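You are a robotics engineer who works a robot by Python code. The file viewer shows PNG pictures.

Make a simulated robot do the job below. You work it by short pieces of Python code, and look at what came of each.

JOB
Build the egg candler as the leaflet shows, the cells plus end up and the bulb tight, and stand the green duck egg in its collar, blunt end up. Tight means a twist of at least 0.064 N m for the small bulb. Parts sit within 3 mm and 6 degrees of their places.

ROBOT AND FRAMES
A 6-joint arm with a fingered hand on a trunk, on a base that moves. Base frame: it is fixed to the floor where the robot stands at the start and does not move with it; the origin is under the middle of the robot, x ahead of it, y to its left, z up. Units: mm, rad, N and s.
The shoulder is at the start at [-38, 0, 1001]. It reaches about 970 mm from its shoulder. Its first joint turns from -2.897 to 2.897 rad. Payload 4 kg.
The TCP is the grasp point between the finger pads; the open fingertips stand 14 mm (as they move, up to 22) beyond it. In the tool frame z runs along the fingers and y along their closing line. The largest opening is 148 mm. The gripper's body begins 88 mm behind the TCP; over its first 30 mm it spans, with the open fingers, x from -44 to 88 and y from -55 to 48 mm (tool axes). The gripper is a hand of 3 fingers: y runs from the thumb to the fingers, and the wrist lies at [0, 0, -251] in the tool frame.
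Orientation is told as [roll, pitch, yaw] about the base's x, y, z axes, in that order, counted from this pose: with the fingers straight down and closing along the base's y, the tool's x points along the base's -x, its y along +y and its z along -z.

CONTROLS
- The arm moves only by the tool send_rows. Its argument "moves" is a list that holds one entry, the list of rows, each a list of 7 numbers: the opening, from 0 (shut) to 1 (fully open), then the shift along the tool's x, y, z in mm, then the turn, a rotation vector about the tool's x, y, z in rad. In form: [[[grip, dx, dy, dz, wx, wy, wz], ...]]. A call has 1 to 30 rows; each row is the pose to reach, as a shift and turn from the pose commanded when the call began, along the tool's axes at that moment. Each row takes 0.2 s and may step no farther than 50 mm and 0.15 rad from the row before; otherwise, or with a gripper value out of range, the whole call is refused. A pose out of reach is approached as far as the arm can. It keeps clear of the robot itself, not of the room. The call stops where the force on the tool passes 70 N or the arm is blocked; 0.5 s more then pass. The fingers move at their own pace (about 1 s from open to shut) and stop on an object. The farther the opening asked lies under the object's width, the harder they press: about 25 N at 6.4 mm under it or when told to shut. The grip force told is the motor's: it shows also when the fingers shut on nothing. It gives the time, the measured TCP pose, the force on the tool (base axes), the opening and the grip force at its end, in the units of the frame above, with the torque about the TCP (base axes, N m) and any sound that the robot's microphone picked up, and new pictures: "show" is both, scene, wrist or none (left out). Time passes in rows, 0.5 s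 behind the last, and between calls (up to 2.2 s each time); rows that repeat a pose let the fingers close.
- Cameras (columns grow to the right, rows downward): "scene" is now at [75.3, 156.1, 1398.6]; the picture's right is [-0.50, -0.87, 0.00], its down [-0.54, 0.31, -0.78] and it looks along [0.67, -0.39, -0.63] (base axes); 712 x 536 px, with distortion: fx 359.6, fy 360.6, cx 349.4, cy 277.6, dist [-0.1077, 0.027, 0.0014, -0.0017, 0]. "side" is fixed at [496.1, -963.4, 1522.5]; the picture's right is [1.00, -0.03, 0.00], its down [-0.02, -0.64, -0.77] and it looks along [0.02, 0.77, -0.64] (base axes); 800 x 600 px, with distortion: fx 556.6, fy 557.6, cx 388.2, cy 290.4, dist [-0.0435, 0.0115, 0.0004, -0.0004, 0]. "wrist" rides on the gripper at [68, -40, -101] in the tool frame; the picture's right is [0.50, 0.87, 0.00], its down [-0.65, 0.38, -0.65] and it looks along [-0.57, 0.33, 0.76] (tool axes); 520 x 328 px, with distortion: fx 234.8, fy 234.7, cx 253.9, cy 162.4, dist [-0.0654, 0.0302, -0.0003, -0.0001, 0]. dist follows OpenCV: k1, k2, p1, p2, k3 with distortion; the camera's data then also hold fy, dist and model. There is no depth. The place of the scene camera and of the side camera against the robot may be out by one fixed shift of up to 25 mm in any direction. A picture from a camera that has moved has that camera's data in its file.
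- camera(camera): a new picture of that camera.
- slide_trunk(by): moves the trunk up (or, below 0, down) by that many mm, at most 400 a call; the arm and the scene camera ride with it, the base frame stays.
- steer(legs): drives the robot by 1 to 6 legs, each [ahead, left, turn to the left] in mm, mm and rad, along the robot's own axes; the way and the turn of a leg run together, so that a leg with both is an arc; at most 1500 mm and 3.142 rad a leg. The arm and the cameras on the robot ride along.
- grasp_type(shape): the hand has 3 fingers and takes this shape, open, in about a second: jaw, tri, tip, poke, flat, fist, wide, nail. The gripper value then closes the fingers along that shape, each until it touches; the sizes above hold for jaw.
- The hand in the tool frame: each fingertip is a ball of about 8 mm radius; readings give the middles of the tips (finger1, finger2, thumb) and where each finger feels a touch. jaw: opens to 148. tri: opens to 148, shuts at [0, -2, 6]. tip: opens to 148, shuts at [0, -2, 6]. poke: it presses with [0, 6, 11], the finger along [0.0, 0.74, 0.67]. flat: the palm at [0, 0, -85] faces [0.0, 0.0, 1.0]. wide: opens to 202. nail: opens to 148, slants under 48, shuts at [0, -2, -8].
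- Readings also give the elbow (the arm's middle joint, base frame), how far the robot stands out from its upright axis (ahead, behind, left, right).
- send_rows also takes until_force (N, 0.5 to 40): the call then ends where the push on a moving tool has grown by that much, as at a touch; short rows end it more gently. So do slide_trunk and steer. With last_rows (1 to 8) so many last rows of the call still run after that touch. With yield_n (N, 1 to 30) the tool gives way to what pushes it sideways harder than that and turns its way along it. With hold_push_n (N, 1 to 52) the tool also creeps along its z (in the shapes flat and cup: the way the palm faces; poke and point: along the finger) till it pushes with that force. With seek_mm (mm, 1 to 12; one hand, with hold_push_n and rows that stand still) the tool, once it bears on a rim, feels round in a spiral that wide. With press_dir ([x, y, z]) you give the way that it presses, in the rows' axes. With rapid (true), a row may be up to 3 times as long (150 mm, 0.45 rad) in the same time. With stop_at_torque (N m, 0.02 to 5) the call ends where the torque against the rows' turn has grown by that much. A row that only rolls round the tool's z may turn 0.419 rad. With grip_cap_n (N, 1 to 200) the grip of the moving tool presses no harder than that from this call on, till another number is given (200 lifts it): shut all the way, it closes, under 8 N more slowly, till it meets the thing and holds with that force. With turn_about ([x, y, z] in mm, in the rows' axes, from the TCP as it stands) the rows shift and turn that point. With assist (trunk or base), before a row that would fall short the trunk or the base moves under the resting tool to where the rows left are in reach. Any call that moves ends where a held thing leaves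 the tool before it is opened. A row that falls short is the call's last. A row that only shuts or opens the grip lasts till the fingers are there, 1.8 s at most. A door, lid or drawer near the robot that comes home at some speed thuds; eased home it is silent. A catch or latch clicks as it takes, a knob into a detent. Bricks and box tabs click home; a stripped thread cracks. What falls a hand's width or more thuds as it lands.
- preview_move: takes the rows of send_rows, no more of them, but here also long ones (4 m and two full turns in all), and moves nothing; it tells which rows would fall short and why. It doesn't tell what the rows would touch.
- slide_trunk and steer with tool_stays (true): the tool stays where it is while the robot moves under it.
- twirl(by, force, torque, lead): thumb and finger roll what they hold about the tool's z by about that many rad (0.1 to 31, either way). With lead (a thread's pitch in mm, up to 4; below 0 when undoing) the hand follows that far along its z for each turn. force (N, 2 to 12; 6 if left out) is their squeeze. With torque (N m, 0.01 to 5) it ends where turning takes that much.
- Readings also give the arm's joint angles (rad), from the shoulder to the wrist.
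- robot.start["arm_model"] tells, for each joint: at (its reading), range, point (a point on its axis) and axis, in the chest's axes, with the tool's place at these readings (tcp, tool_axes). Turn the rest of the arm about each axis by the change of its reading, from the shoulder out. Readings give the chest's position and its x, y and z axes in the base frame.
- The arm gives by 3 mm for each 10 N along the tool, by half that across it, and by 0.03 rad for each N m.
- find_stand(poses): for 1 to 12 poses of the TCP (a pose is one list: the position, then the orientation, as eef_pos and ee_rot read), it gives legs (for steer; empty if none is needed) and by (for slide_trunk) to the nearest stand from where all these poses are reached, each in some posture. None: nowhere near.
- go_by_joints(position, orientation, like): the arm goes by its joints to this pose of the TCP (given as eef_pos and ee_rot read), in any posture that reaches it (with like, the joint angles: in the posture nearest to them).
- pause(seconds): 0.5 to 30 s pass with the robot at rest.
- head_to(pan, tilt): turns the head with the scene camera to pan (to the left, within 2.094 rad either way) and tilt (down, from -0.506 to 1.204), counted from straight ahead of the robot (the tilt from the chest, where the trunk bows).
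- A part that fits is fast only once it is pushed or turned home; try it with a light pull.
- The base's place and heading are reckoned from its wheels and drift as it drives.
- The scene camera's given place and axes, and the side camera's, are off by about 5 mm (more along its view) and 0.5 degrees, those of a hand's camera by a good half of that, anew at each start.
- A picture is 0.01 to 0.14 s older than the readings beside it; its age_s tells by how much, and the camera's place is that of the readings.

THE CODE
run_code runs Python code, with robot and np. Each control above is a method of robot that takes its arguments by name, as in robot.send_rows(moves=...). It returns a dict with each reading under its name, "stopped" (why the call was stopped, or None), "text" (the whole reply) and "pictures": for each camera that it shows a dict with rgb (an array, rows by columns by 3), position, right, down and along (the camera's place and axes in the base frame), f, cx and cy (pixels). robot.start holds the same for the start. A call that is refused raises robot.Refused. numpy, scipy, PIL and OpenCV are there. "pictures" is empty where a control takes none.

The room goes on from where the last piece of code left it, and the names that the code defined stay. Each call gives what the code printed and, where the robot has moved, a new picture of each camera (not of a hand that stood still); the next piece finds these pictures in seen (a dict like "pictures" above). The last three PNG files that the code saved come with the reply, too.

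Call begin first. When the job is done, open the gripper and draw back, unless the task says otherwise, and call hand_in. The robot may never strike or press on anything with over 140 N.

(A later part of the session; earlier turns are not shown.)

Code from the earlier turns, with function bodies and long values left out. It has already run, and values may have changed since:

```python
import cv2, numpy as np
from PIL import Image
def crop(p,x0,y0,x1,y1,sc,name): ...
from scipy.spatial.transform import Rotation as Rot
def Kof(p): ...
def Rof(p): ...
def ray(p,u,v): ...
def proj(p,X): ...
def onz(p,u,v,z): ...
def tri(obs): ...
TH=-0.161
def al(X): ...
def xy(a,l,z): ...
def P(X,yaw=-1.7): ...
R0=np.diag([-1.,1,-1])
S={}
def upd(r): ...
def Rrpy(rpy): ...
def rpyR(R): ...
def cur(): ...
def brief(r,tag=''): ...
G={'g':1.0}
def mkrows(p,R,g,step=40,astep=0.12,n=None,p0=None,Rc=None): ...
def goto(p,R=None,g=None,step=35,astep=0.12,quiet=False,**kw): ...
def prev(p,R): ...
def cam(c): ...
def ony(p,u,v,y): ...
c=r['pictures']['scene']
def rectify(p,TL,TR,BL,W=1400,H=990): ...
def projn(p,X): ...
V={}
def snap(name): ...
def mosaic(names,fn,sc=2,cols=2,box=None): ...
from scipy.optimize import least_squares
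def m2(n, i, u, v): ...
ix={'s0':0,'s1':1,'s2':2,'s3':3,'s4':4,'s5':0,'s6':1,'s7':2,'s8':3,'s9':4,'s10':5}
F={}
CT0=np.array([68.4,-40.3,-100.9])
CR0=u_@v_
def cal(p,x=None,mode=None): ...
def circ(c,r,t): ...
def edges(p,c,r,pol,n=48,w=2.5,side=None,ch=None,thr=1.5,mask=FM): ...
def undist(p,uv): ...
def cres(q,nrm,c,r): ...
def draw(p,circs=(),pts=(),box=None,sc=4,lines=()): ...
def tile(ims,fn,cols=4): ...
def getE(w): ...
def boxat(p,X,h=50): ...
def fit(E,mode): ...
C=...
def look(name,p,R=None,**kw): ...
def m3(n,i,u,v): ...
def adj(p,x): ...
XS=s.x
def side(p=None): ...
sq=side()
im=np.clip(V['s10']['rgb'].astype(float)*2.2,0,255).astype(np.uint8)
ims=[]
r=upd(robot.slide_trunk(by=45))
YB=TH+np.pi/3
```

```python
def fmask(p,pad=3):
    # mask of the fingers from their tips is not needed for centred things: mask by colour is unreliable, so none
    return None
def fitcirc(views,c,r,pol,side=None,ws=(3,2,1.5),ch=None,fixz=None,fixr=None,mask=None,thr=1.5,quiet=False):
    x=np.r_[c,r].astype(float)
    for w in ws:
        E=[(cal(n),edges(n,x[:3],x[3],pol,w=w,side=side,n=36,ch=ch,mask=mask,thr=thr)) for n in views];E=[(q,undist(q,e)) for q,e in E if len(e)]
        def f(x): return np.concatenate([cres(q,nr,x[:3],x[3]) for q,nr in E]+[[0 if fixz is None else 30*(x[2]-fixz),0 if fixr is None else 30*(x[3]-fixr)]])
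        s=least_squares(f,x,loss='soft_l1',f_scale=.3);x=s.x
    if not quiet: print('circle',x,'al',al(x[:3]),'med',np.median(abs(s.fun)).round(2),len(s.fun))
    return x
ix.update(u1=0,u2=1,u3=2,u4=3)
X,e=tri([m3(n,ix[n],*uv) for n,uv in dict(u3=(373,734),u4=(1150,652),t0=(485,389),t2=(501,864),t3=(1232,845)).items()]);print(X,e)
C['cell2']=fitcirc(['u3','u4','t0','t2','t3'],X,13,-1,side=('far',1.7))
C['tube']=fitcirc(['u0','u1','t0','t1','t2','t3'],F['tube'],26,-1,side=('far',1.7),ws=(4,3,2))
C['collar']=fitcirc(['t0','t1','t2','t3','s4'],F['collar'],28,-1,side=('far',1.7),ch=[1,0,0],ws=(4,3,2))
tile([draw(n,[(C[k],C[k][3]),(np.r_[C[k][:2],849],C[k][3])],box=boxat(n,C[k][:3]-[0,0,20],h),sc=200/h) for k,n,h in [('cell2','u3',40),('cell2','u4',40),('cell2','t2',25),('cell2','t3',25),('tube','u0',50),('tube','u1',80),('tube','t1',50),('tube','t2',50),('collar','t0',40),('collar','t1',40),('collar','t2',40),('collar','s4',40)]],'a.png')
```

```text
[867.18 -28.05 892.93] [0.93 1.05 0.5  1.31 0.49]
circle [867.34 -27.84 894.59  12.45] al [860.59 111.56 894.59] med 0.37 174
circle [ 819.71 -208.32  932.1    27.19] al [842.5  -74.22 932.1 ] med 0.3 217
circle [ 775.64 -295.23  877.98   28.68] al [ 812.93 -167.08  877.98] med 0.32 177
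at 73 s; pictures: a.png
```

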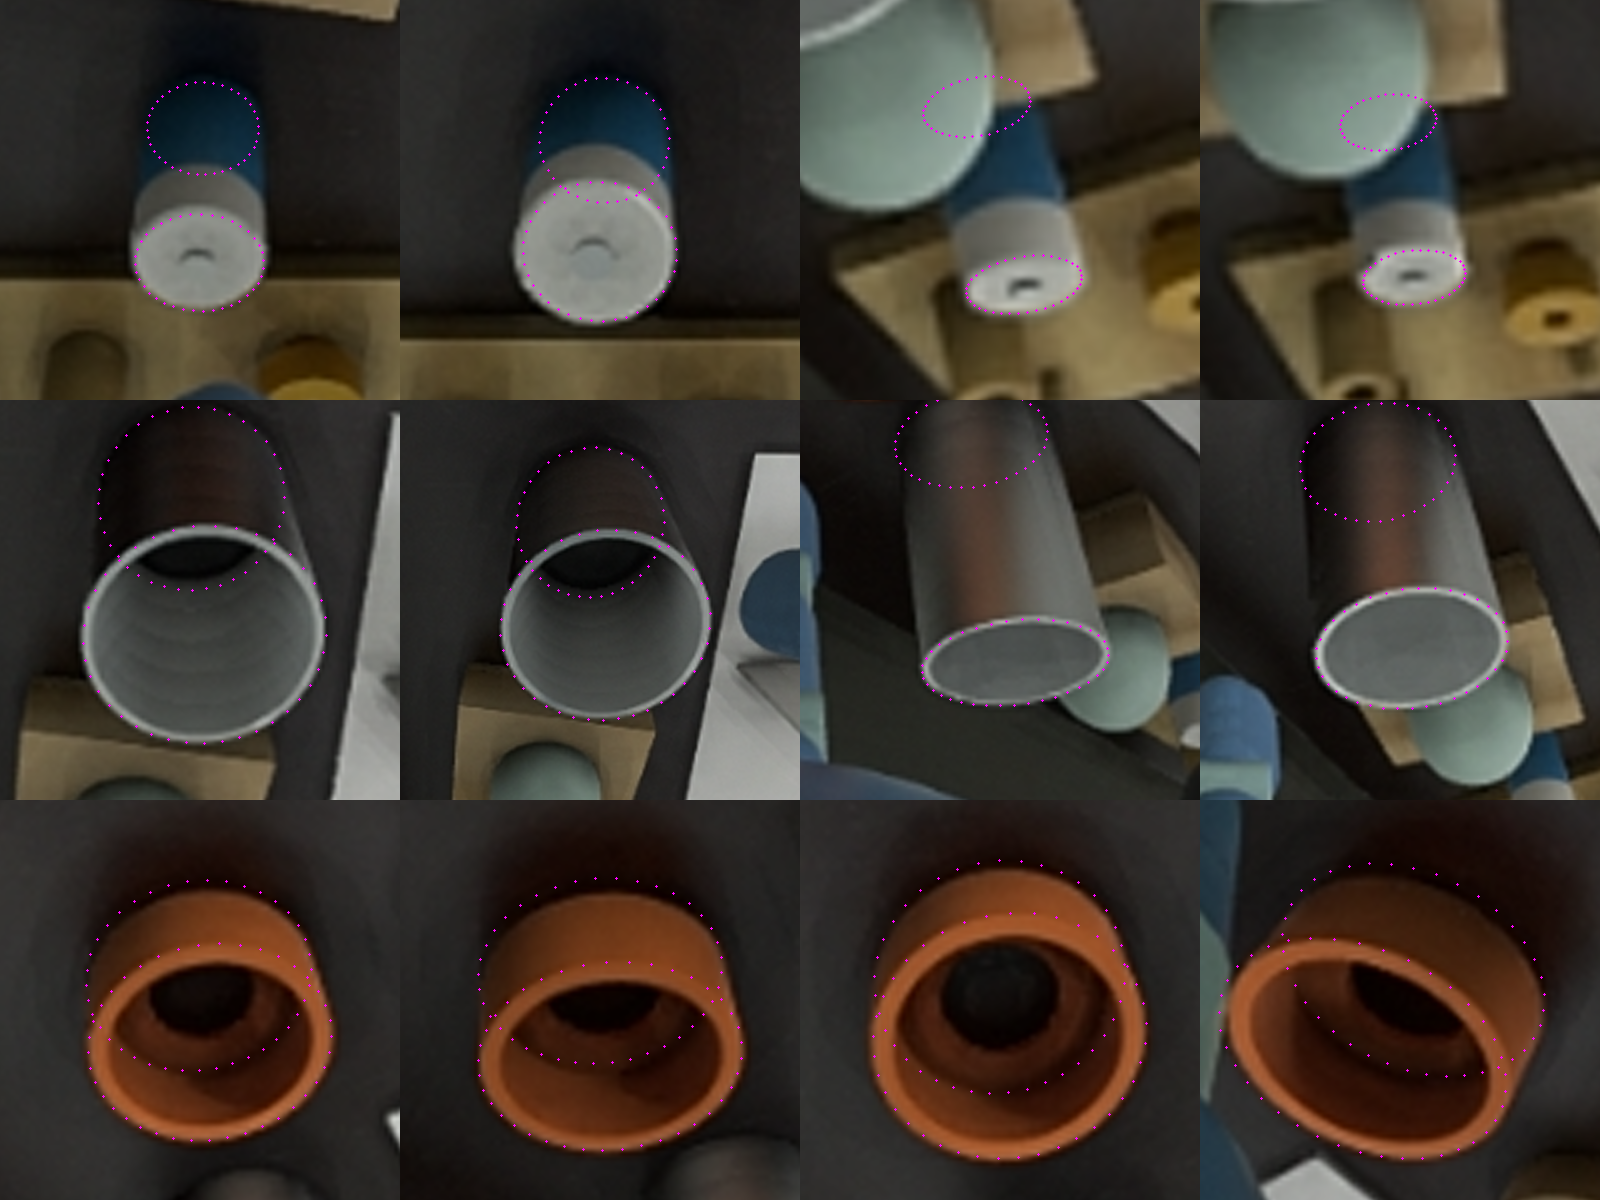

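```python
def rows(rs,**kw):
    r=upd(robot.send_rows(moves=[[list(map(float,x)) for x in rs]],**kw));return r
look('v0',np.r_[C['cell2'][:2],925],YB,g=0.4)
out=['v0']
for i,d in enumerate([[0,0,0],[0,0,0],[0.5,0,0],[-0.5,0,0],[0,0,2],[0,0,-2]]):
    r=rows([[G['g'],*d,0,0,0]]*2);a=(r['eef_pos'],r['ee_rot']);r=upd(robot.pause(seconds=0.5));snap('v%d'%(i+1));out.append('v%d'%(i+1));print(d,a,r['eef_pos'],r['ee_rot'])
look('v7',np.r_[C['cell2'][:2],925],YB-0.7)
look('v8',np.r_[C['cell2'][:2],925],YB+0.4)
C['cell2']=fitcirc(['u3','u4','v0','v7','v8','t2'],C['cell2'][:3],13,-1,side=('far',1.7),ws=(4,3,2))
for n in out+['v7','v8']:
    print(n,end=' ');fitcirc([n],C['cell2'][:3],C['cell2'][3],-1,side=('far',1.7),fixz=C['cell2'][2])
tile([draw(n,[(C['cell2'],C['cell2'][3]),(np.r_[C['cell2'][:2],849],C['cell2'][3])],box=boxat(n,C['cell2'][:3]-[0,0,15],50),sc=4) for n in ['v0','v6','v7','v8']],'a.png')
```

```text
pos [866.0, -28.9, 923.7] al [859.43 110.3  923.7 ] rot [-0.006, -0.003, 0.882] F [-0.3, 0.5, 0.0] M [-0.01, 0.01, 0.0] w 59.8 gf 0.1 stop None
    joints allow a turn about the tool's z of: [5.236, -0.698] | stops so far: 1
[0, 0, 0] ([866.3, -28.8, 923.5], [-0.006, -0.003, 0.882]) [866.3, -28.8, 923.5] [-0.006, -0.003, 0.882]
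[0, 0, 0] ([866.3, -28.8, 923.5], [-0.006, -0.003, 0.882]) [866.3, -28.8, 923.5] [-0.006, -0.003, 0.882]
[0.5, 0, 0] ([866.3, -28.8, 923.5], [-0.006, -0.003, 0.882]) [866.3, -28.8, 923.5] [-0.006, -0.003, 0.882]
[-0.5, 0, 0] ([868.4, -29.2, 924.8], [-0.006, -0.003, 0.882]) [868.3, -29.1, 924.9] [-0.006, -0.003, 0.882]
[0, 0, 2] ([867.7, -29.1, 923.6], [-0.006, -0.003, 0.882]) [867.7, -29.1, 923.6] [-0.006, -0.003, 0.882]
[0, 0, -2] ([868.2, -27.8, 925.8], [-0.006, -0.003, 0.882]) [868.3, -27.8, 925.8] [-0.006, -0.003, 0.882]
 pos [867.5, -28.4, 924.2] al [860.83 111.03 924.2 ] rot [0.008, -0.003, 0.186] F [-0.1, -0.2, -0.1] M [0.01, 0.02, 0.02] w 57.8 gf 0.0 stop None
    joints allow a turn about the tool's z of: [4.538, -1.396] | stops so far: 1
 pos [867.0, -29.3, 923.5] al [860.48 110.06 923.5 ] rot [0.001, 0.001, 1.289] F [-0.1, 0.3, 0.3] M [-0.05, 0.02, -0.02] w 57.8 gf 0.0 stop None
    joints allow a turn about the tool's z of: [5.585, -0.175] | stops so far: 1
circle [867.68 -28.18 894.52  12.7 ] al [860.97 111.28 894.52] med 0.64 217
v0 circle [866.97 -28.88 894.52  12.94] al [860.39 110.47 894.52] med 0.07 38
v1 circle [866.94 -28.76 894.52  12.91] al [860.34 110.58 894.52] med 0.08 38
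v2 circle [866.95 -28.72 894.52  12.89] al [860.34 110.63 894.52] med 0.07 38
v3 circle [866.96 -28.74 894.52  12.9 ] al [860.35 110.61 894.52] med 0.08 38
v4 circle [868.49 -28.29 894.52  13.05] al [861.79 111.3  894.52] med 0.08 38
v5 circle [867.89 -28.08 894.52  13.1 ] al [861.17 111.42 894.52] med 0.09 38
v6 circle [868.51 -26.65 894.52  13.06] al [861.55 112.92 894.52] med 0.08 38
v7 circle [868.5  -27.48 894.52  12.82] al [861.67 112.1  894.52] med 0.1 38
v8 circle [868.6  -29.43 894.52  12.86] al [862.08 110.19 894.52] med 0.09 38
at 85 s; pictures: scene, wrist, side, a.png
```

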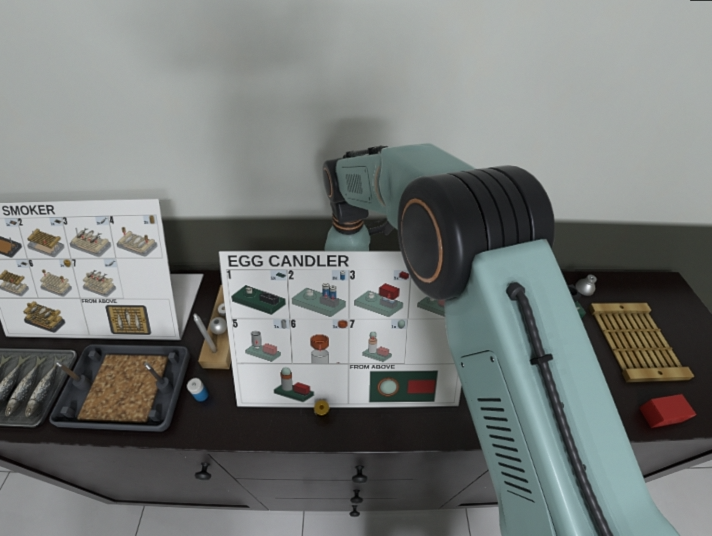

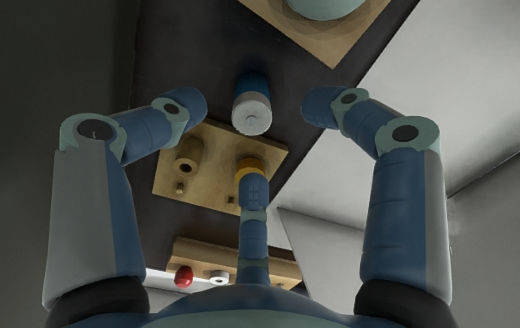

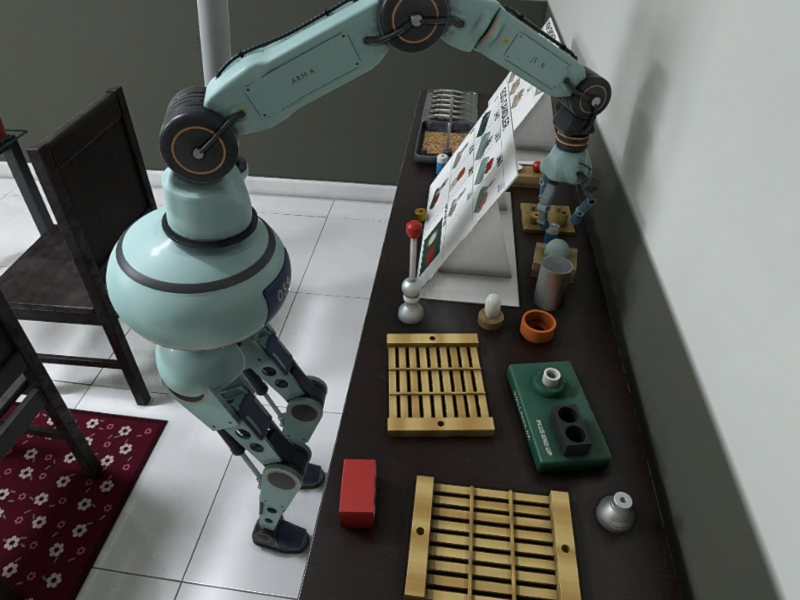

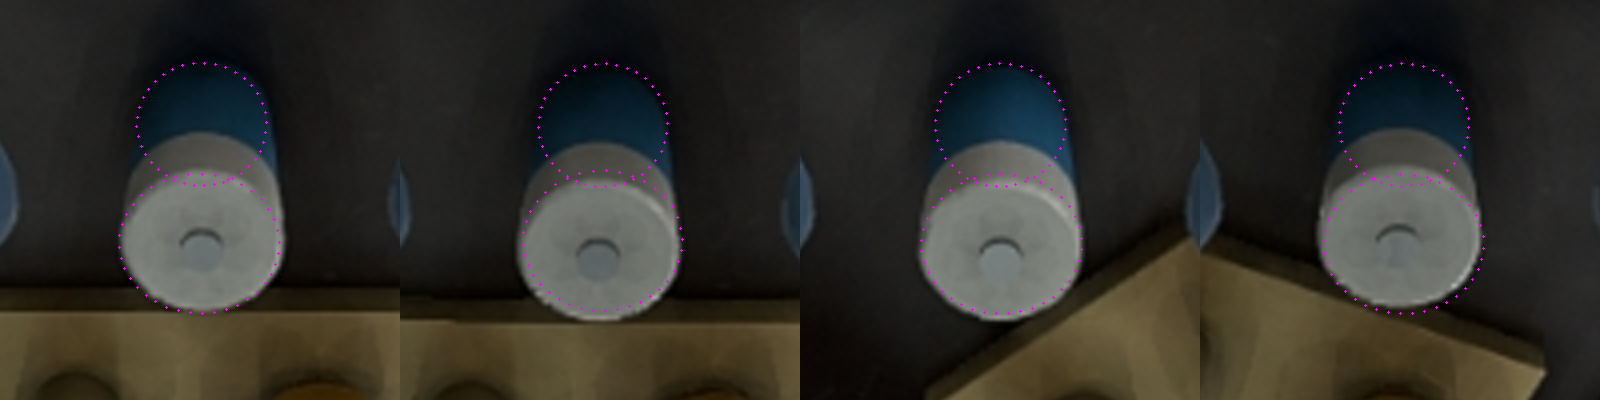

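```python
def toolfix(p,tcp,R):
    q=dict(V[p] if isinstance(p,str) else p);q['tcp']=np.array(tcp,float);q['R']=R;return q
t0,Rr=V['v1']['tcp'],V['v1']['R']
for n in out:
    x=fitcirc([toolfix(n,t0,Rr)],C['cell2'][:3],12.9,-1,side=('far',1.7),fixz=C['cell2'][2],quiet=True)
    p=V[n];Rc=Rof(p).T@CR0;tc=p['position']-Rc@CT0
    print(n,'apparent',x,'tcp',p['tcp'],'tcp by cam',tc,rpyR(Rc)*1000)
```

```text
v0 apparent [866.99 -28.79 894.52  12.94] tcp [866.3 -28.8 923.4] tcp by cam [865.73 -28.27 923.77] [ -5.24  -4.06 884.62]
v1 apparent [866.94 -28.78 894.52  12.92] tcp [866.3 -28.8 923.5] tcp by cam [865.83 -28.27 923.87] [ -5.24  -4.06 884.62]
v2 apparent [866.95 -28.72 894.52  12.89] tcp [866.3 -28.8 923.5] tcp by cam [865.83 -28.27 923.87] [ -5.24  -4.06 884.62]
v3 apparent [866.95 -28.74 894.52  12.9 ] tcp [866.3 -28.8 923.5] tcp by cam [865.83 -28.27 923.87] [ -5.24  -4.06 884.62]
v4 apparent [866.35 -28.8  894.52  12.91] tcp [868.3 -29.1 924.9] tcp by cam [867.33 -28.69 924.78] [ -6.    -4.59 883.24]
v5 apparent [866.49 -27.83 894.52  13.09] tcp [867.7 -29.1 923.6] tcp by cam [867.07 -28.59 922.76] [ -5.54  -4.05 884.34]
v6 apparent [866.28 -28.97 894.52  12.83] tcp [868.3 -27.8 925.8] tcp by cam [868.47 -29.11 925.54] [ -4.77  -3.42 883.02]
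at 85 s; pictures: none, as the robot has not moved
```

```python
def snap(name):
    p=dict(cam('wrist')); t,R=cur(); Rc=Rof(p).T@CR0; tc=p['position']-Rc@CT0
    p['tcp_raw']=t; p['tcp']=0.6*t+0.4*tc; p['R']=R; p['tips']=np.array(S['fingertips']); V[name]=p; return p
def settle(t=0.5): return upd(robot.pause(seconds=t))
def rel(d,w=(0,0,0),g=None,n=None,step=20,**kw):
    # shift d and turn w given in base axes
    if g is not None: G['g']=g
    p,R=cur(); dt=R.T@np.array(d,float); wt=R.T@np.array(w,float)
    n=n or int(max(1,np.ceil(np.linalg.norm(dt)/step),np.ceil(np.linalg.norm(wt)/.1)))
    return rows([[G['g'],*(dt*(i+1)/n),*(wt*(i+1)/n)] for i in range(n)],**kw)
def grip(g,n=6,**kw):
    G['g']=g; r=rows([[g,0,0,0,0,0,0]]*n,**kw); brief(r); print('   tips',r['fingertips']); return r
def tipcirc(t=None):
    t=np.array(S['fingertips'] if t is None else t);A=np.c_[2*t[:,:2],np.ones(3)];s=np.linalg.solve(A,(t[:,:2]**2).sum(1));return s[:2],np.sqrt(s[2]+s[0]**2+s[1]**2)-8,t[:,2]
def intool(n,X): p=V[n]; return p['R'].T@(np.array(X[:3])-p['tcp'])
c2=np.array([867.8,-28.3,895.5])
look('v9',np.r_[c2[:2],915],YB,g=0.32)
x=fitcirc(['v9'],c2,13,-1,side=('far',1.7),fixz=895.5);print(intool('v9',x))
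look('v10',np.r_[x[:2],894],YB,step=8,until_force=4)
x=fitcirc(['v10'],c2,13,-1,side=('far',1.7),fixz=895.5);print(intool('v10',x))
x=fitcirc(['v10'],c2,13,-1,side=('far',1.7),fixr=13);print(intool('v10',x))
tile([draw(n,[(x,x[3])],box=(170,70,340,240),sc=4) for n in ['v9','v10']],'a.png',2)
```

```text
pos [867.5, -27.4, 916.4] al [860.67 112.02 916.4 ] rot [0.002, -0.001, 0.883] F [0.4, -0.5, 0.3] M [-0.01, 0.02, -0.06] w 46.3 gf 0.1 stop None
    joints allow a turn about the tool's z of: [5.236, -0.698] | stops so far: 1
circle [867.61 -28.58 895.5   12.82] al [860.97 110.87 895.5 ] med 0.07 38
[ 0.89 -1.05 20.7 ]
 pos [868.5, -27.8, 893.6] al [861.72 111.78 893.6 ] rot [0.003, 0.001, 0.887] F [0.3, 0.1, 0.0] M [0.01, -0.02, -0.02] w 46.3 gf 0.0 stop None
    joints allow a turn about the tool's z of: [5.236, -0.698] | stops so far: 1
circle [868.32 -28.53 895.5   12.85] al [861.67 111.04 895.5 ] med 0.08 38
[-0.1  -0.7  -1.85]
circle [868.46 -27.67 894.35  13.  ] al [861.66 111.91 894.35] med 0.06 38
[-0.86 -0.26 -0.7 ]
at 89 s; pictures: scene, wrist, side, a.png
```

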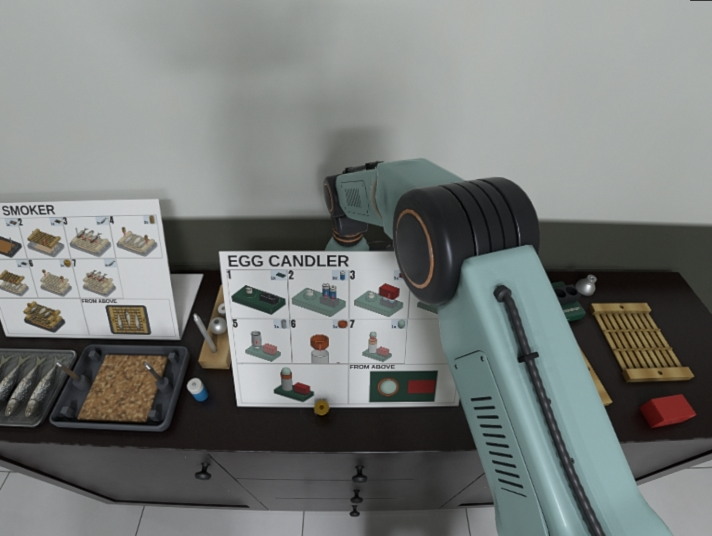

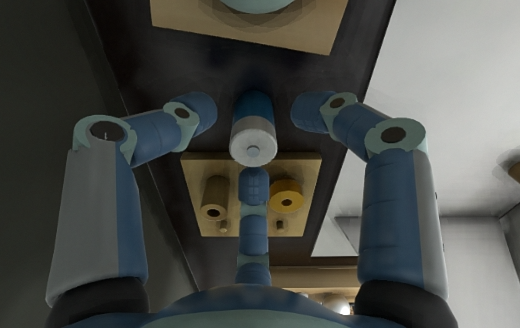

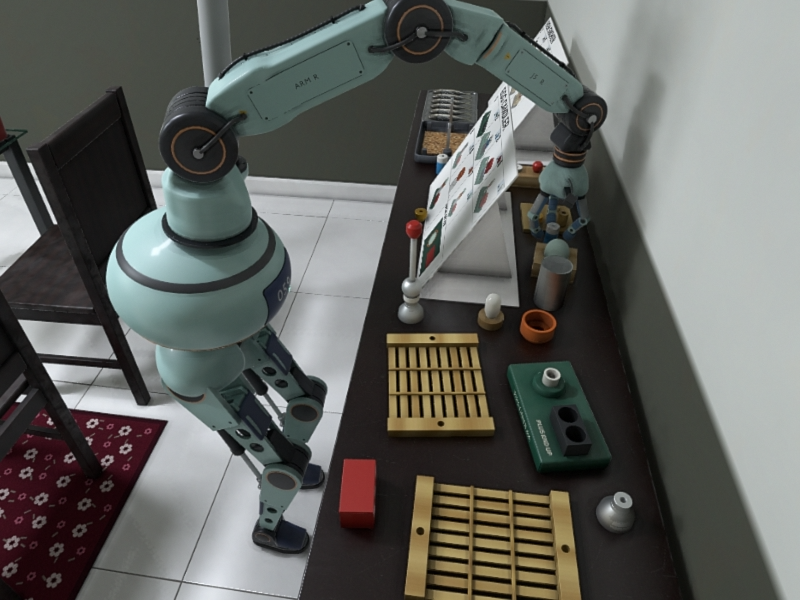

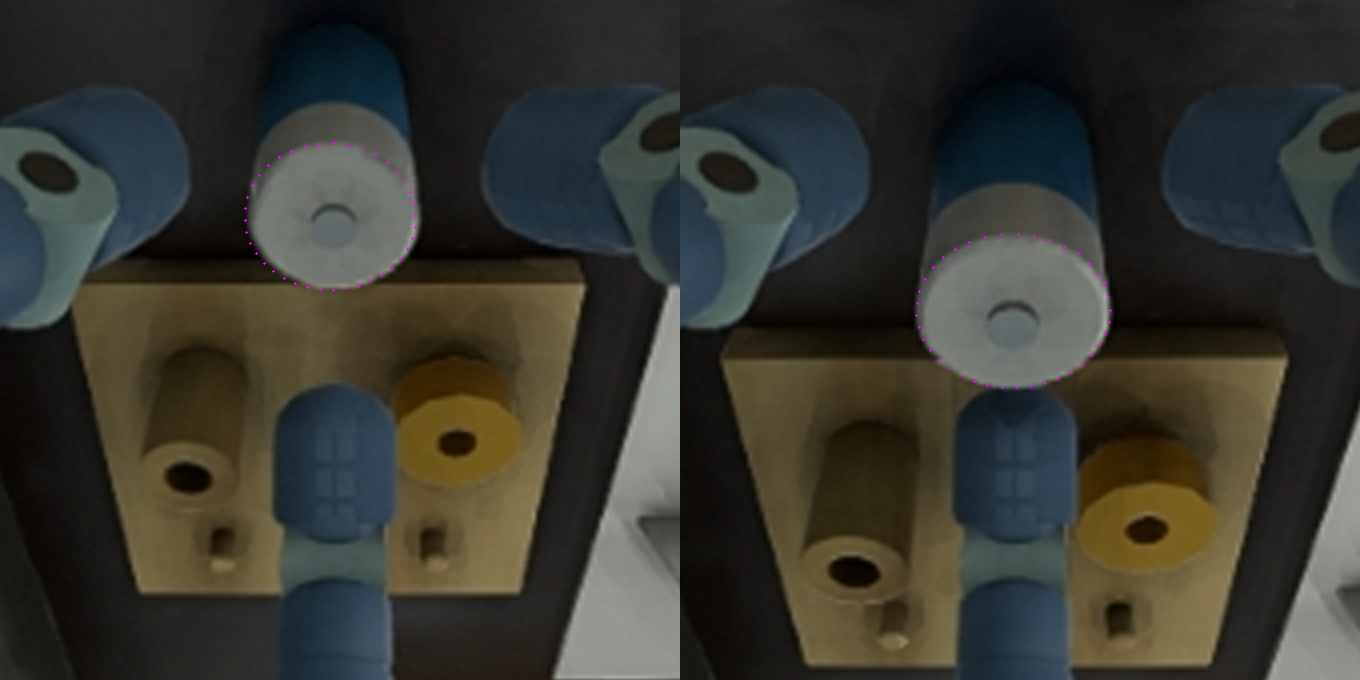

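```python
r=rows([[G['g'],-0.3,-0.5,2,0,0,0]]*2);brief(r)
grip(0,n=8,grip_cap_n=5);print(tipcirc());snap('w0')
grip(0,n=4,grip_cap_n=16);print(tipcirc());snap('w1')
r=rel([0,0,16],step=8);brief(r);r=settle(1.0);brief(r);print(tipcirc());snap('w2')
tile([draw(n,box=(170,60,340,230),sc=3) for n in ['w0','w1','w2']],'a.png',3)
```

```text
pos [867.7, -28.3, 890.8] al [861.02 111.16 890.8 ] rot [0.001, 0.001, 0.887] F [-0.3, 0.6, 0.0] M [-0.03, 0.02, -0.02] w 46.3 gf 0.1 stop None
    joints allow a turn about the tool's z of: [5.236, -0.698] | stops so far: 1
 pos [867.6, -28.3, 890.7] al [860.92 111.15 890.7 ] rot [0.001, 0.001, 0.887] F [-0.3, 0.8, 0.5] M [0.03, 0.01, 0.02] w 20.7 gf 4.6 stop None
    mean force: [-0.11, 0.12, 0.0] | touch: [[10.8, 6.8, 5.5], [-11.6, 6.9, 6.3], [-0.2, -12.0, 6.5]] | joints allow a turn about the tool's z of: [5.236, -0.698] | stops so far: 1
   tips [[16.8, 9.1, 5.9], [-16.3, 9.2, 6.5], [0.0, -18.5, 6.6]]
(array([0.22, 0.28]), np.float64(10.778512755590082), array([5.9, 6.5, 6.6]))
 pos [867.6, -28.3, 890.7] al [860.92 111.15 890.7 ] rot [0.001, 0.001, 0.887] F [-0.1, 0.5, -0.1] M [0.01, -0.01, -0.03] w 21.5 gf 15.6 stop None
    mean force: [-0.01, 0.13, -0.09] | touch: [[11.3, 7.5, 5.5], [-10.9, 6.8, 6.4], [-0.2, -11.6, 4.8]] | joints allow a turn about the tool's z of: [5.236, -0.698] | stops so far: 1
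   tips [[15.1, 9.7, 5.1], [-16.3, 9.2, 6.5], [0.3, -17.0, 4.8]]
(array([-0.46,  0.88]), np.float64(9.891358424858446), array([5.1, 6.5, 4.8]))
 pos [867.1, -28.9, 906.6] al [860.52 110.47 906.6 ] rot [0.001, 0.001, 0.887] F [0.4, 0.3, 0.0] M [0.03, 0.0, 0.0] w 21.5 gf 15.2 stop None
    touch: [[11.0, 7.8, 5.7], [-11.6, 7.1, 6.1], [0.1, -11.9, 5.2]] | joints allow a turn about the tool's z of: [5.236, -0.698] | stops so far: 1
 pos [866.8, -29.4, 906.7] al [860.3  109.93 906.7 ] rot [0.001, 0.001, 0.887] F [0.0, 0.6, -0.6] M [-0.01, -0.05, 0.01] w 21.5 gf 16.1 stop None
    mean force: [-0.38, -0.03, -0.6] | touch: [[10.7, 7.4, 6.1], [-10.9, 6.6, 5.4], [-0.2, -11.7, 4.6]] | stops so far: 1
(array([-0.46,  0.88]), np.float64(9.891358424858446), array([5.1, 6.5, 4.8]))
at 95 s; pictures: scene, wrist, side, a.png
```

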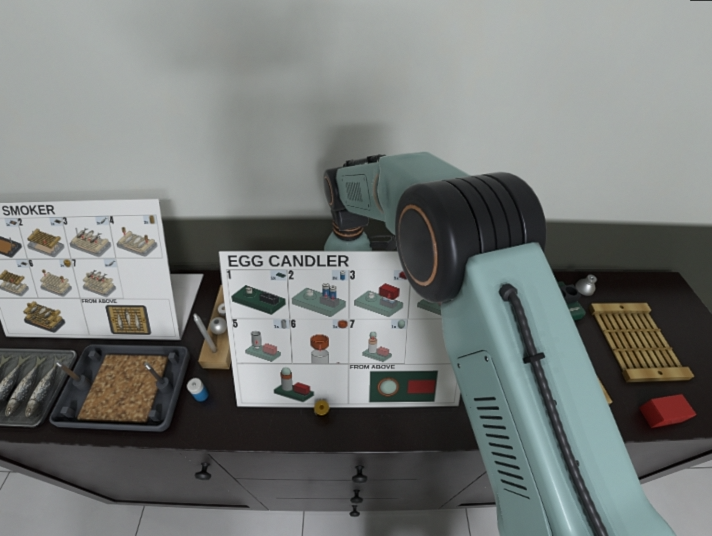

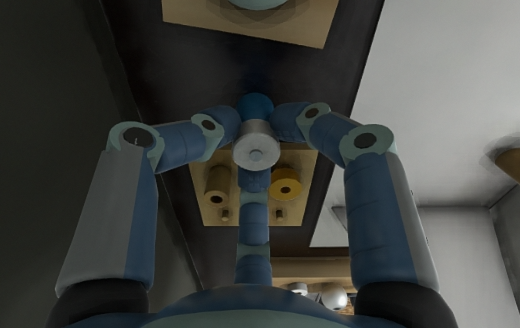

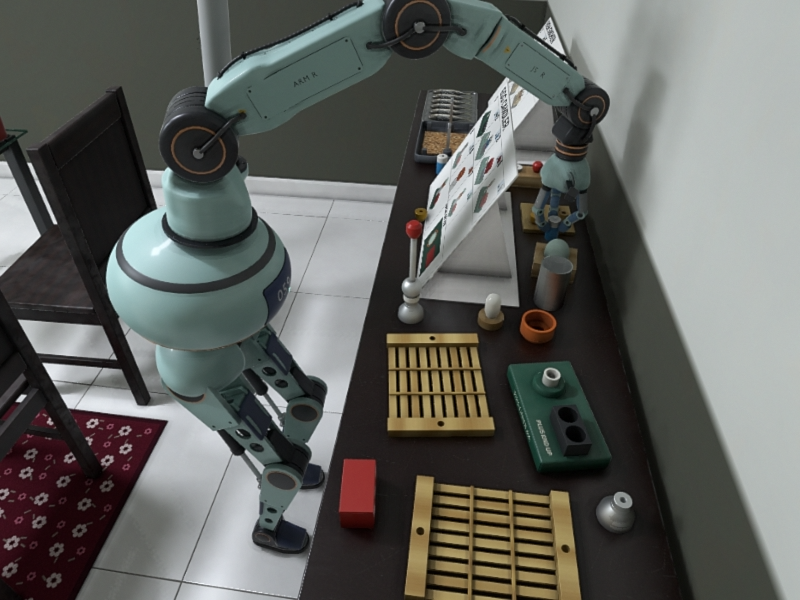

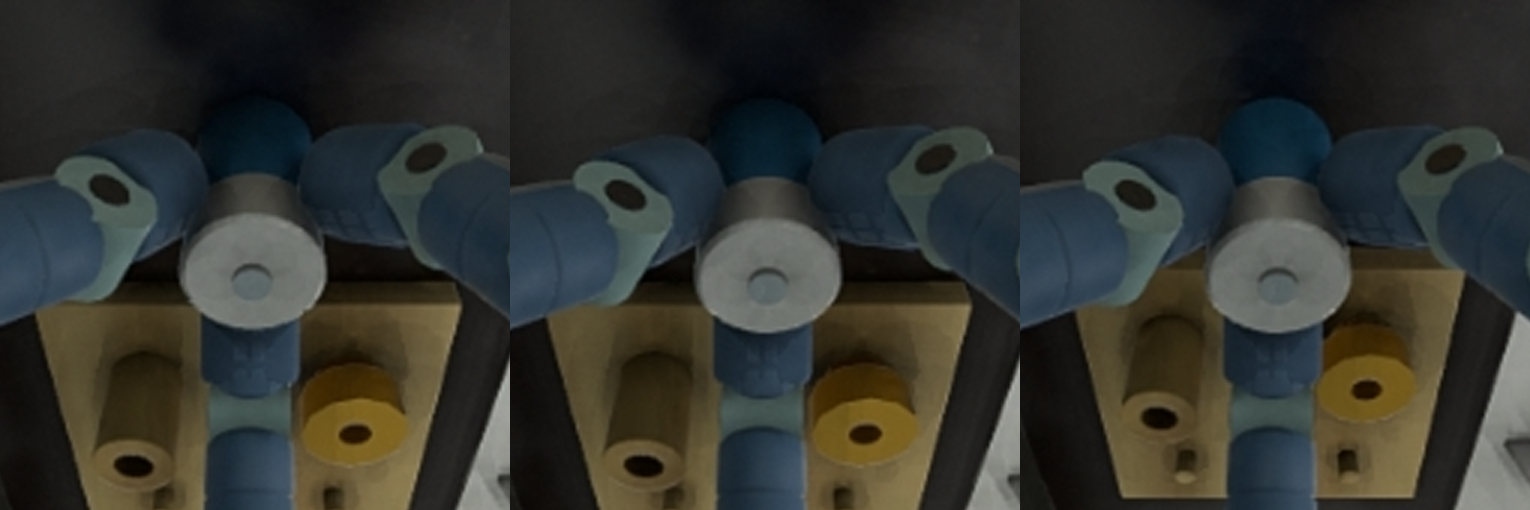

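```python
goto(xy(860,111,1030),YB,step=25)
goto(xy(850,-230,1030),0.5)
YH=0.05
look('x0',np.r_[C['h1'][:2],975],YH)
print(S['fingertips'])
p=side();tile([draw(p,box=boxat(p,cur()[0]-[0,0,25],50),sc=6),draw('x0',box=(200,50,310,160),sc=600/110)],'a.png',2)
```

```text
pos [868.1, -26.9, 1031.1] al [ 861.19  112.61 1031.1 ] rot [0.001, 0.001, 0.889] F [0.6, 0.0, -0.9] M [-0.01, -0.02, -0.02] w 21.5 gf 16.2 stop None
    touch: [[10.0, 7.7, 6.1], [-10.8, 7.1, 6.3], [0.1, -11.7, 4.7]] | joints allow a turn about the tool's z of: [5.236, -0.698] | stops so far: 1
 pos [798.9, -362.8, 1030.2] al [ 846.73 -230.04 1030.2 ] rot [0.0, -0.002, 0.496] F [0.3, 0.9, -0.9] M [-0.01, -0.02, 0.03] w 21.8 gf 15.9 stop None
    touch: [[11.8, 8.2, 5.8], [-11.4, 8.1, 6.4], [0.5, -11.1, 5.3]] | joints allow a turn about the tool's z of: [5.411, -0.524] | stops so far: 1
 pos [762.4, -507.8, 974.7] al [ 833.94 -379.02  974.7 ] rot [-0.002, -0.005, 0.048] F [0.2, -0.9, -0.6] M [0.01, -0.03, -0.02] w 21.2 gf 16.1 stop None
    touch: [[10.9, 9.0, 5.7], [-11.2, 7.7, 5.9], [-0.4, -10.6, 4.9]] | joints allow a turn about the tool's z of: [5.236, -0.698] | stops so far: 1
[[15.1, 9.7, 5.1], [-16.0, 9.9, 6.6], [0.7, -15.4, 5.4]]
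at 100 s; pictures: scene, wrist, side, a.png
```

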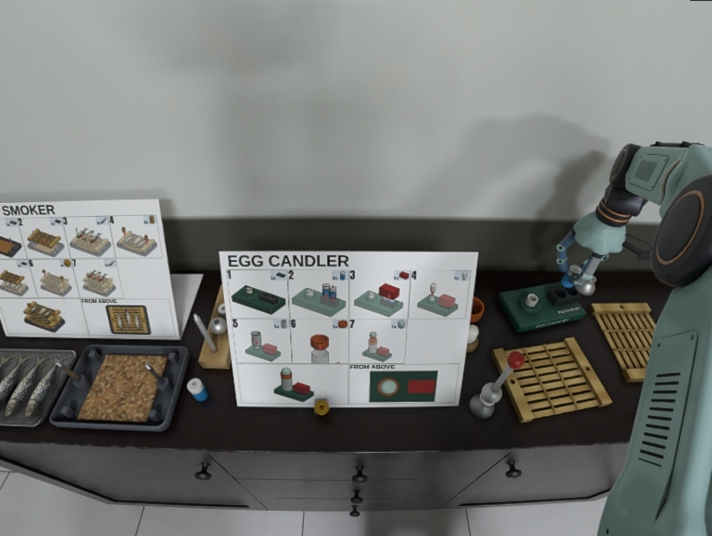

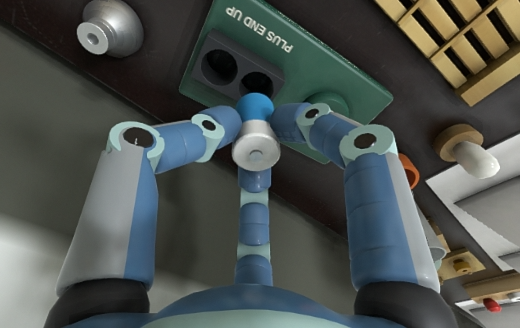

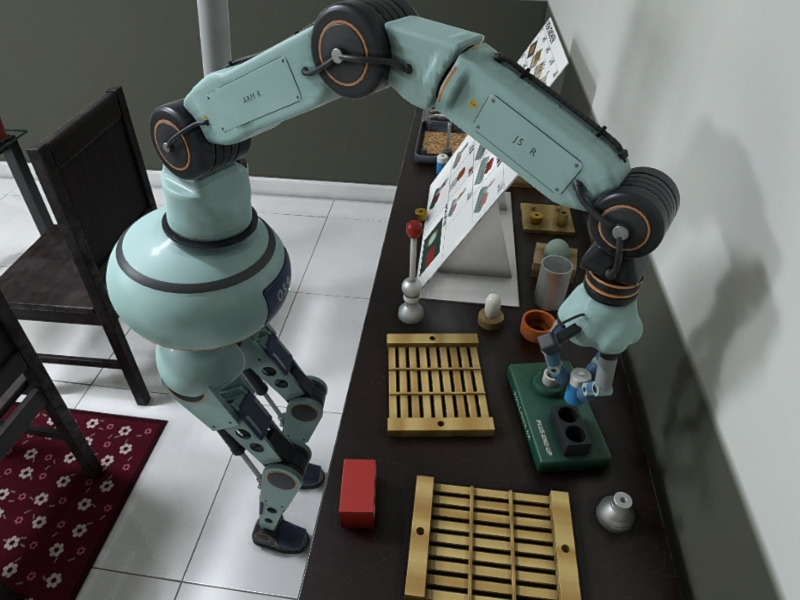

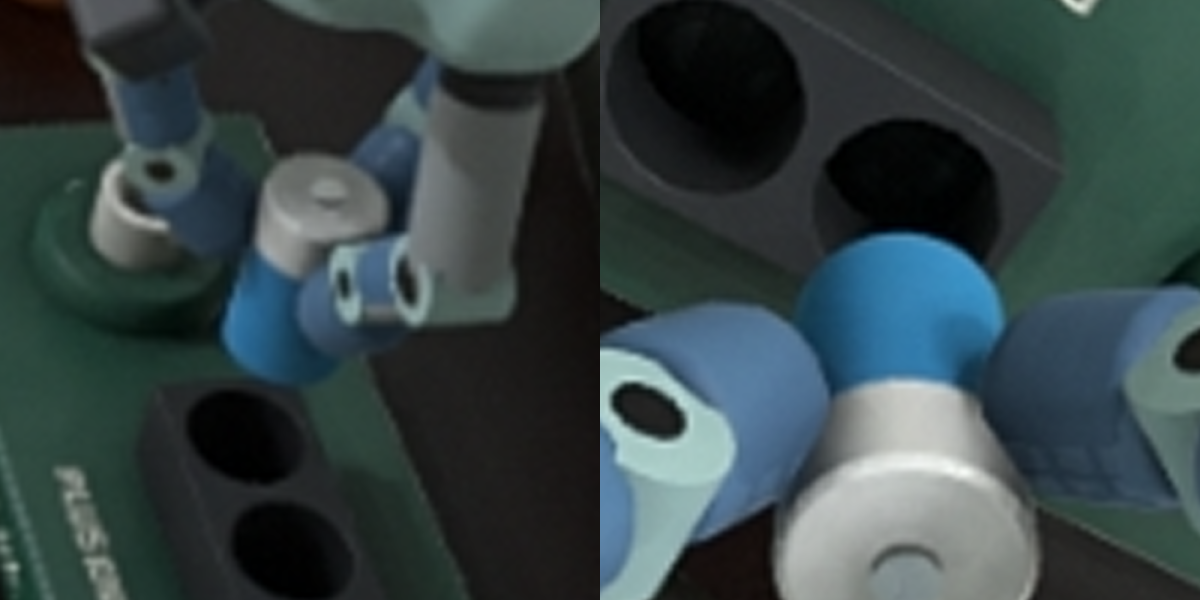

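```python
def astool(n):
    # the view as if the tool stood at the origin, upright with yaw 0: 'base' coordinates = (-x, y, -z) of the tool
    return toolfix(n,[0,0,0],R0)
BL=[-0.5,0,1]
# cell length from the standing views
for n in ['v9','v10','v8','v7']:
    xt=fitcirc([n],c2,13,-1,side=('far',1.7),fixr=12.9,quiet=True)
    q=cal(n);e=edges(n,[xt[0],xt[1],xt[2]-47],12.9,-1,side=('near',1.2),ch=BL,mask=None,w=3,thr=.5)
    s=least_squares(lambda z:cres(q,undist(q,e),[xt[0],xt[1],z[0]],12.9),[849]);print(n,xt,s.x,xt[2]-s.x,len(e))
def cellinhand(n,L=47.5):
    t=astool(n)
    xt=fitcirc([t],[0,0,4],13,-1,side=('far',1.7),fixr=12.9,ws=(4,3,2),quiet=True)
    xb=fitcirc([t],[xt[0],xt[1],xt[2]-L],12.9,-1,side=('near',1.3),ch=BL,fixr=12.9,fixz=xt[2]-L,ws=(4,3,2),quiet=True,thr=.5)
    return xt,xb
for n in ['w0','w1','w2','x0']: print(n,*cellinhand(n))
xt,xb=cellinhand('x0')
print(fitcirc(['x0'],C['h1'][:3],13.45,1,side=('near',1.5),fixz=899.2,fixr=13.45),fitcirc(['x0'],C['h2'][:3],13.45,1,fixz=899.1,fixr=13.45))
Image.fromarray(draw(astool('x0'),[(xt,xt[3]),(xb,xb[3])],box=(200,60,310,180),sc=7)).save('a.png')
```

```text
v9 [867.67 -28.2  894.86  12.9 ] [850.24] [44.62] 48
v10 [868.37 -28.26 895.12  12.9 ] [850.8] [44.32] 44
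v8 [868.56 -29.23 894.16  12.9 ] [849.82] [44.34] 48
v7 [868.84 -27.18 893.75  12.9 ] [847.93] [45.82] 48
w0 [ 0.37  0.17  3.35 12.9 ] [  1.11   1.27 -44.15  12.9 ]
w1 [ 0.17  0.91  4.13 12.9 ] [  1.07   1.18 -43.37  12.9 ]
w2 [ 1.37  1.78  2.6  12.9 ] [  1.53   1.31 -44.9   12.9 ]
x0 [ 0.58  1.3   3.8  12.9 ] [  1.09   1.   -43.7   12.9 ]
circle [ 760.75 -507.73  899.2    13.45] al [ 832.3  -379.21  899.2 ] med 0.09 38
circle [ 762.3  -539.45  899.1    13.45] al [ 838.91 -410.27  899.1 ] med 0.09 38
[ 760.75 -507.73  899.2    13.45] [ 762.3  -539.45  899.1    13.45]
at 100 s; pictures: a.png
```

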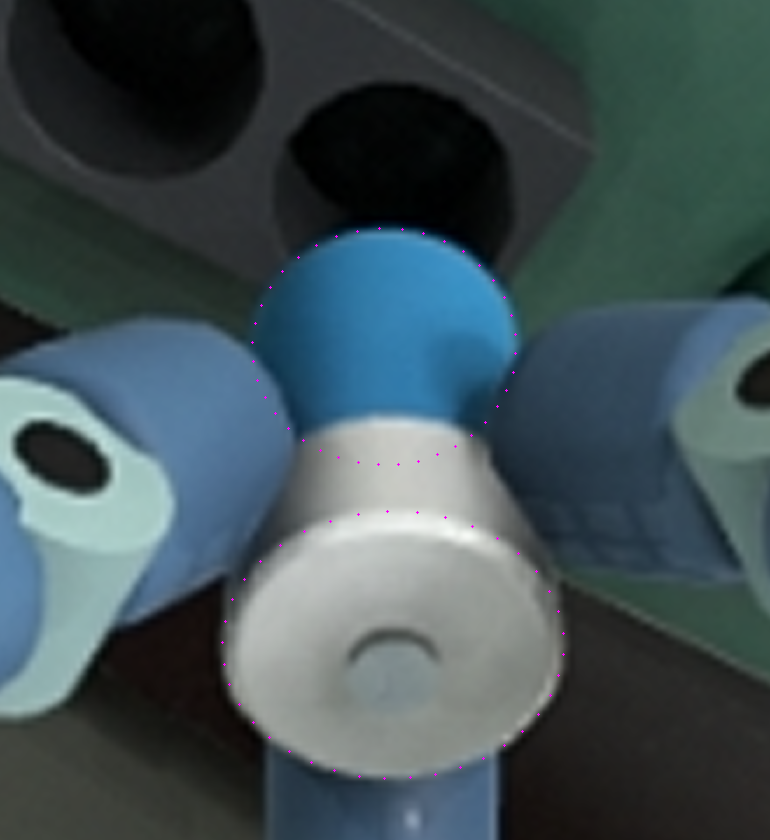

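```python
def cellfoot(n):
    xt,xb=cellinhand(n,44.7);p=V[n];return p['tcp']+p['R']@R0@xb[:3],xt,xb
f,xt,xb=cellfoot('x0');print(f,xt,xb)
h=np.array([760.75,-507.73,899.2])
d=np.r_[h[:2]-f[:2],899.2+5-f[2]];print(d)
p,R=cur();w=Rot.from_matrix(Rrpy([0,0,YH])@R.T).as_rotvec()
r=rel(d,step=10,until_force=3);brief(r);settle();snap('x1')
f,xt,xb=cellfoot('x1')
h2=fitcirc(['x1'],C['h2'][:3],13.45,1,fixz=899.1,fixr=13.45)
h1=h2[:3]+C['h1'][:3]-C['h2'][:3];print('foot',f,'hole',h1,'d',h1-f)
Image.fromarray(draw('x1',[(h1,13.45),(h2,13.45)],box=(180,50,330,180),sc=7)).save('a.png')
```

```text
[ 761.63 -508.19  933.94] [ 0.58  1.3   3.8  12.9 ] [  0.07   0.35 -40.9   12.9 ]
[ -0.88   0.46 -29.74]
 pos [761.8, -507.0, 945.5] al [ 833.22 -378.32  945.5 ] rot [-0.007, -0.003, 0.049] F [-0.3, -0.1, -0.2] M [0.01, -0.01, -0.01] w 21.2 gf 16.1 stop None
    touch: [[10.2, 8.0, 5.8], [-11.4, 8.1, 5.7], [0.4, -10.9, 5.1]] | joints allow a turn about the tool's z of: [5.236, -0.698] | stops so far: 1
circle [ 763.71 -539.38  899.1    13.45] al [ 840.3  -409.97  899.1 ] med 0.11 37
foot [ 761.6  -507.09  904.7 ] hole [ 762.06 -507.5   899.4 ] d [ 0.46 -0.42 -5.3 ]
at 102 s; pictures: scene, wrist, side, a.png
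```

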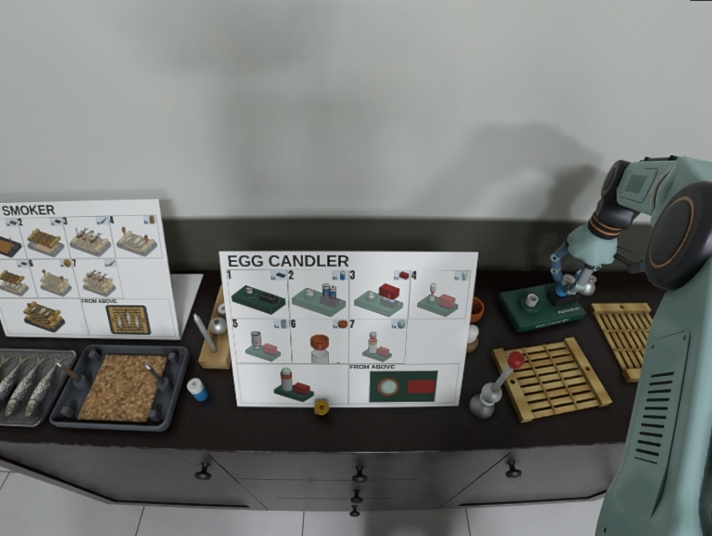

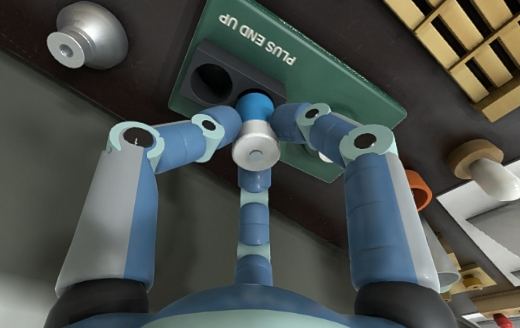

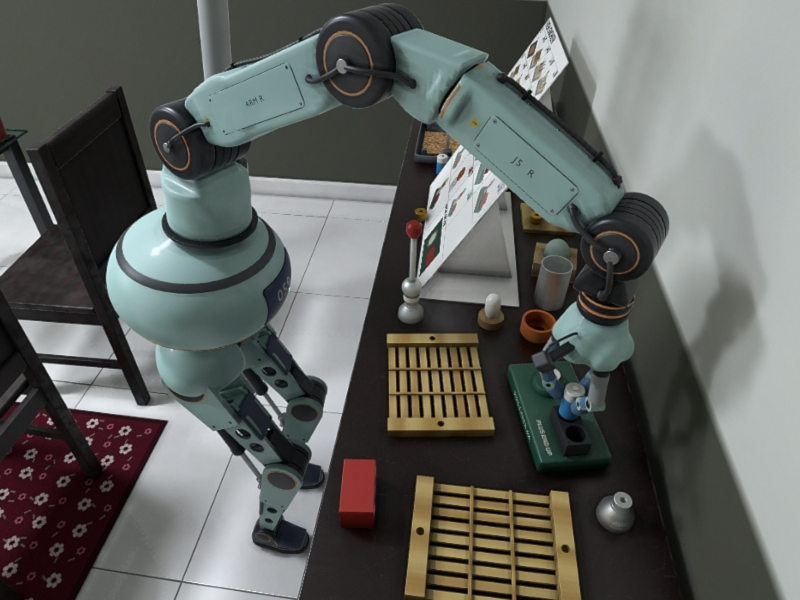

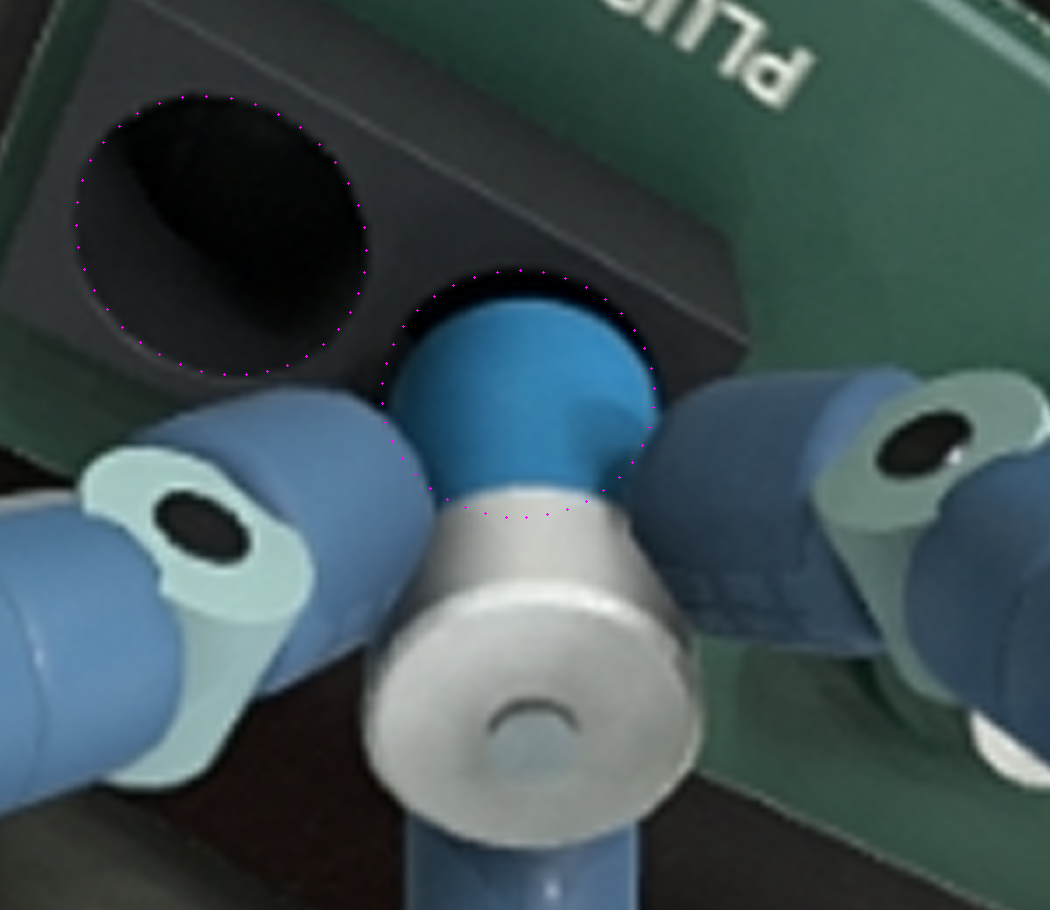

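```python
r=rel([0.4-0.25,-0.4-0.9,-2],w=[0.02,-0.005,0],n=2);brief(r)
r=rel([0,0,-12],step=2,until_force=4);brief(r);r=settle();brief(r);snap('x2')
Image.fromarray(draw('x2',box=(180,50,330,180),sc=6)).save('a.png')
```

```text
pos [761.2, -508.8, 943.6] al [ 832.92 -380.2   943.6 ] rot [0.016, -0.009, 0.047] F [0.3, 0.0, -0.9] M [0.0, -0.01, 0.01] w 21.2 gf 16.1 stop None
    touch: [[10.7, 8.3, 6.1], [-11.1, 7.8, 5.7], [-0.1, -11.1, 4.4]] | joints allow a turn about the tool's z of: [5.236, -0.698] | stops so far: 1
 pos [761.3, -508.4, 931.5] al [ 832.95 -379.78  931.5 ] rot [0.016, -0.009, 0.047] F [-0.6, -0.4, -0.9] M [0.0, 0.03, 0.0] w 21.1 gf 16.4 stop None
    touch: [[11.6, 7.8, 4.8], [-10.9, 8.5, 6.2], [-0.3, -11.5, 4.6]] | joints allow a turn about the tool's z of: [5.236, -0.698] | stops so far: 1
 pos [761.3, -508.4, 931.6] al [ 832.95 -379.78  931.6 ] rot [0.016, -0.009, 0.047] F [0.6, 0.1, -0.6] M [0.01, 0.01, 0.01] w 21.1 gf 16.6 stop None
    mean force: [0.05, -0.05, -0.8] | touch: [[11.1, 8.0, 5.1], [-11.5, 8.6, 6.5], [-0.2, -11.8, 4.7]] | stops so far: 1
at 105 s; pictures: scene, wrist, side, a.png
```

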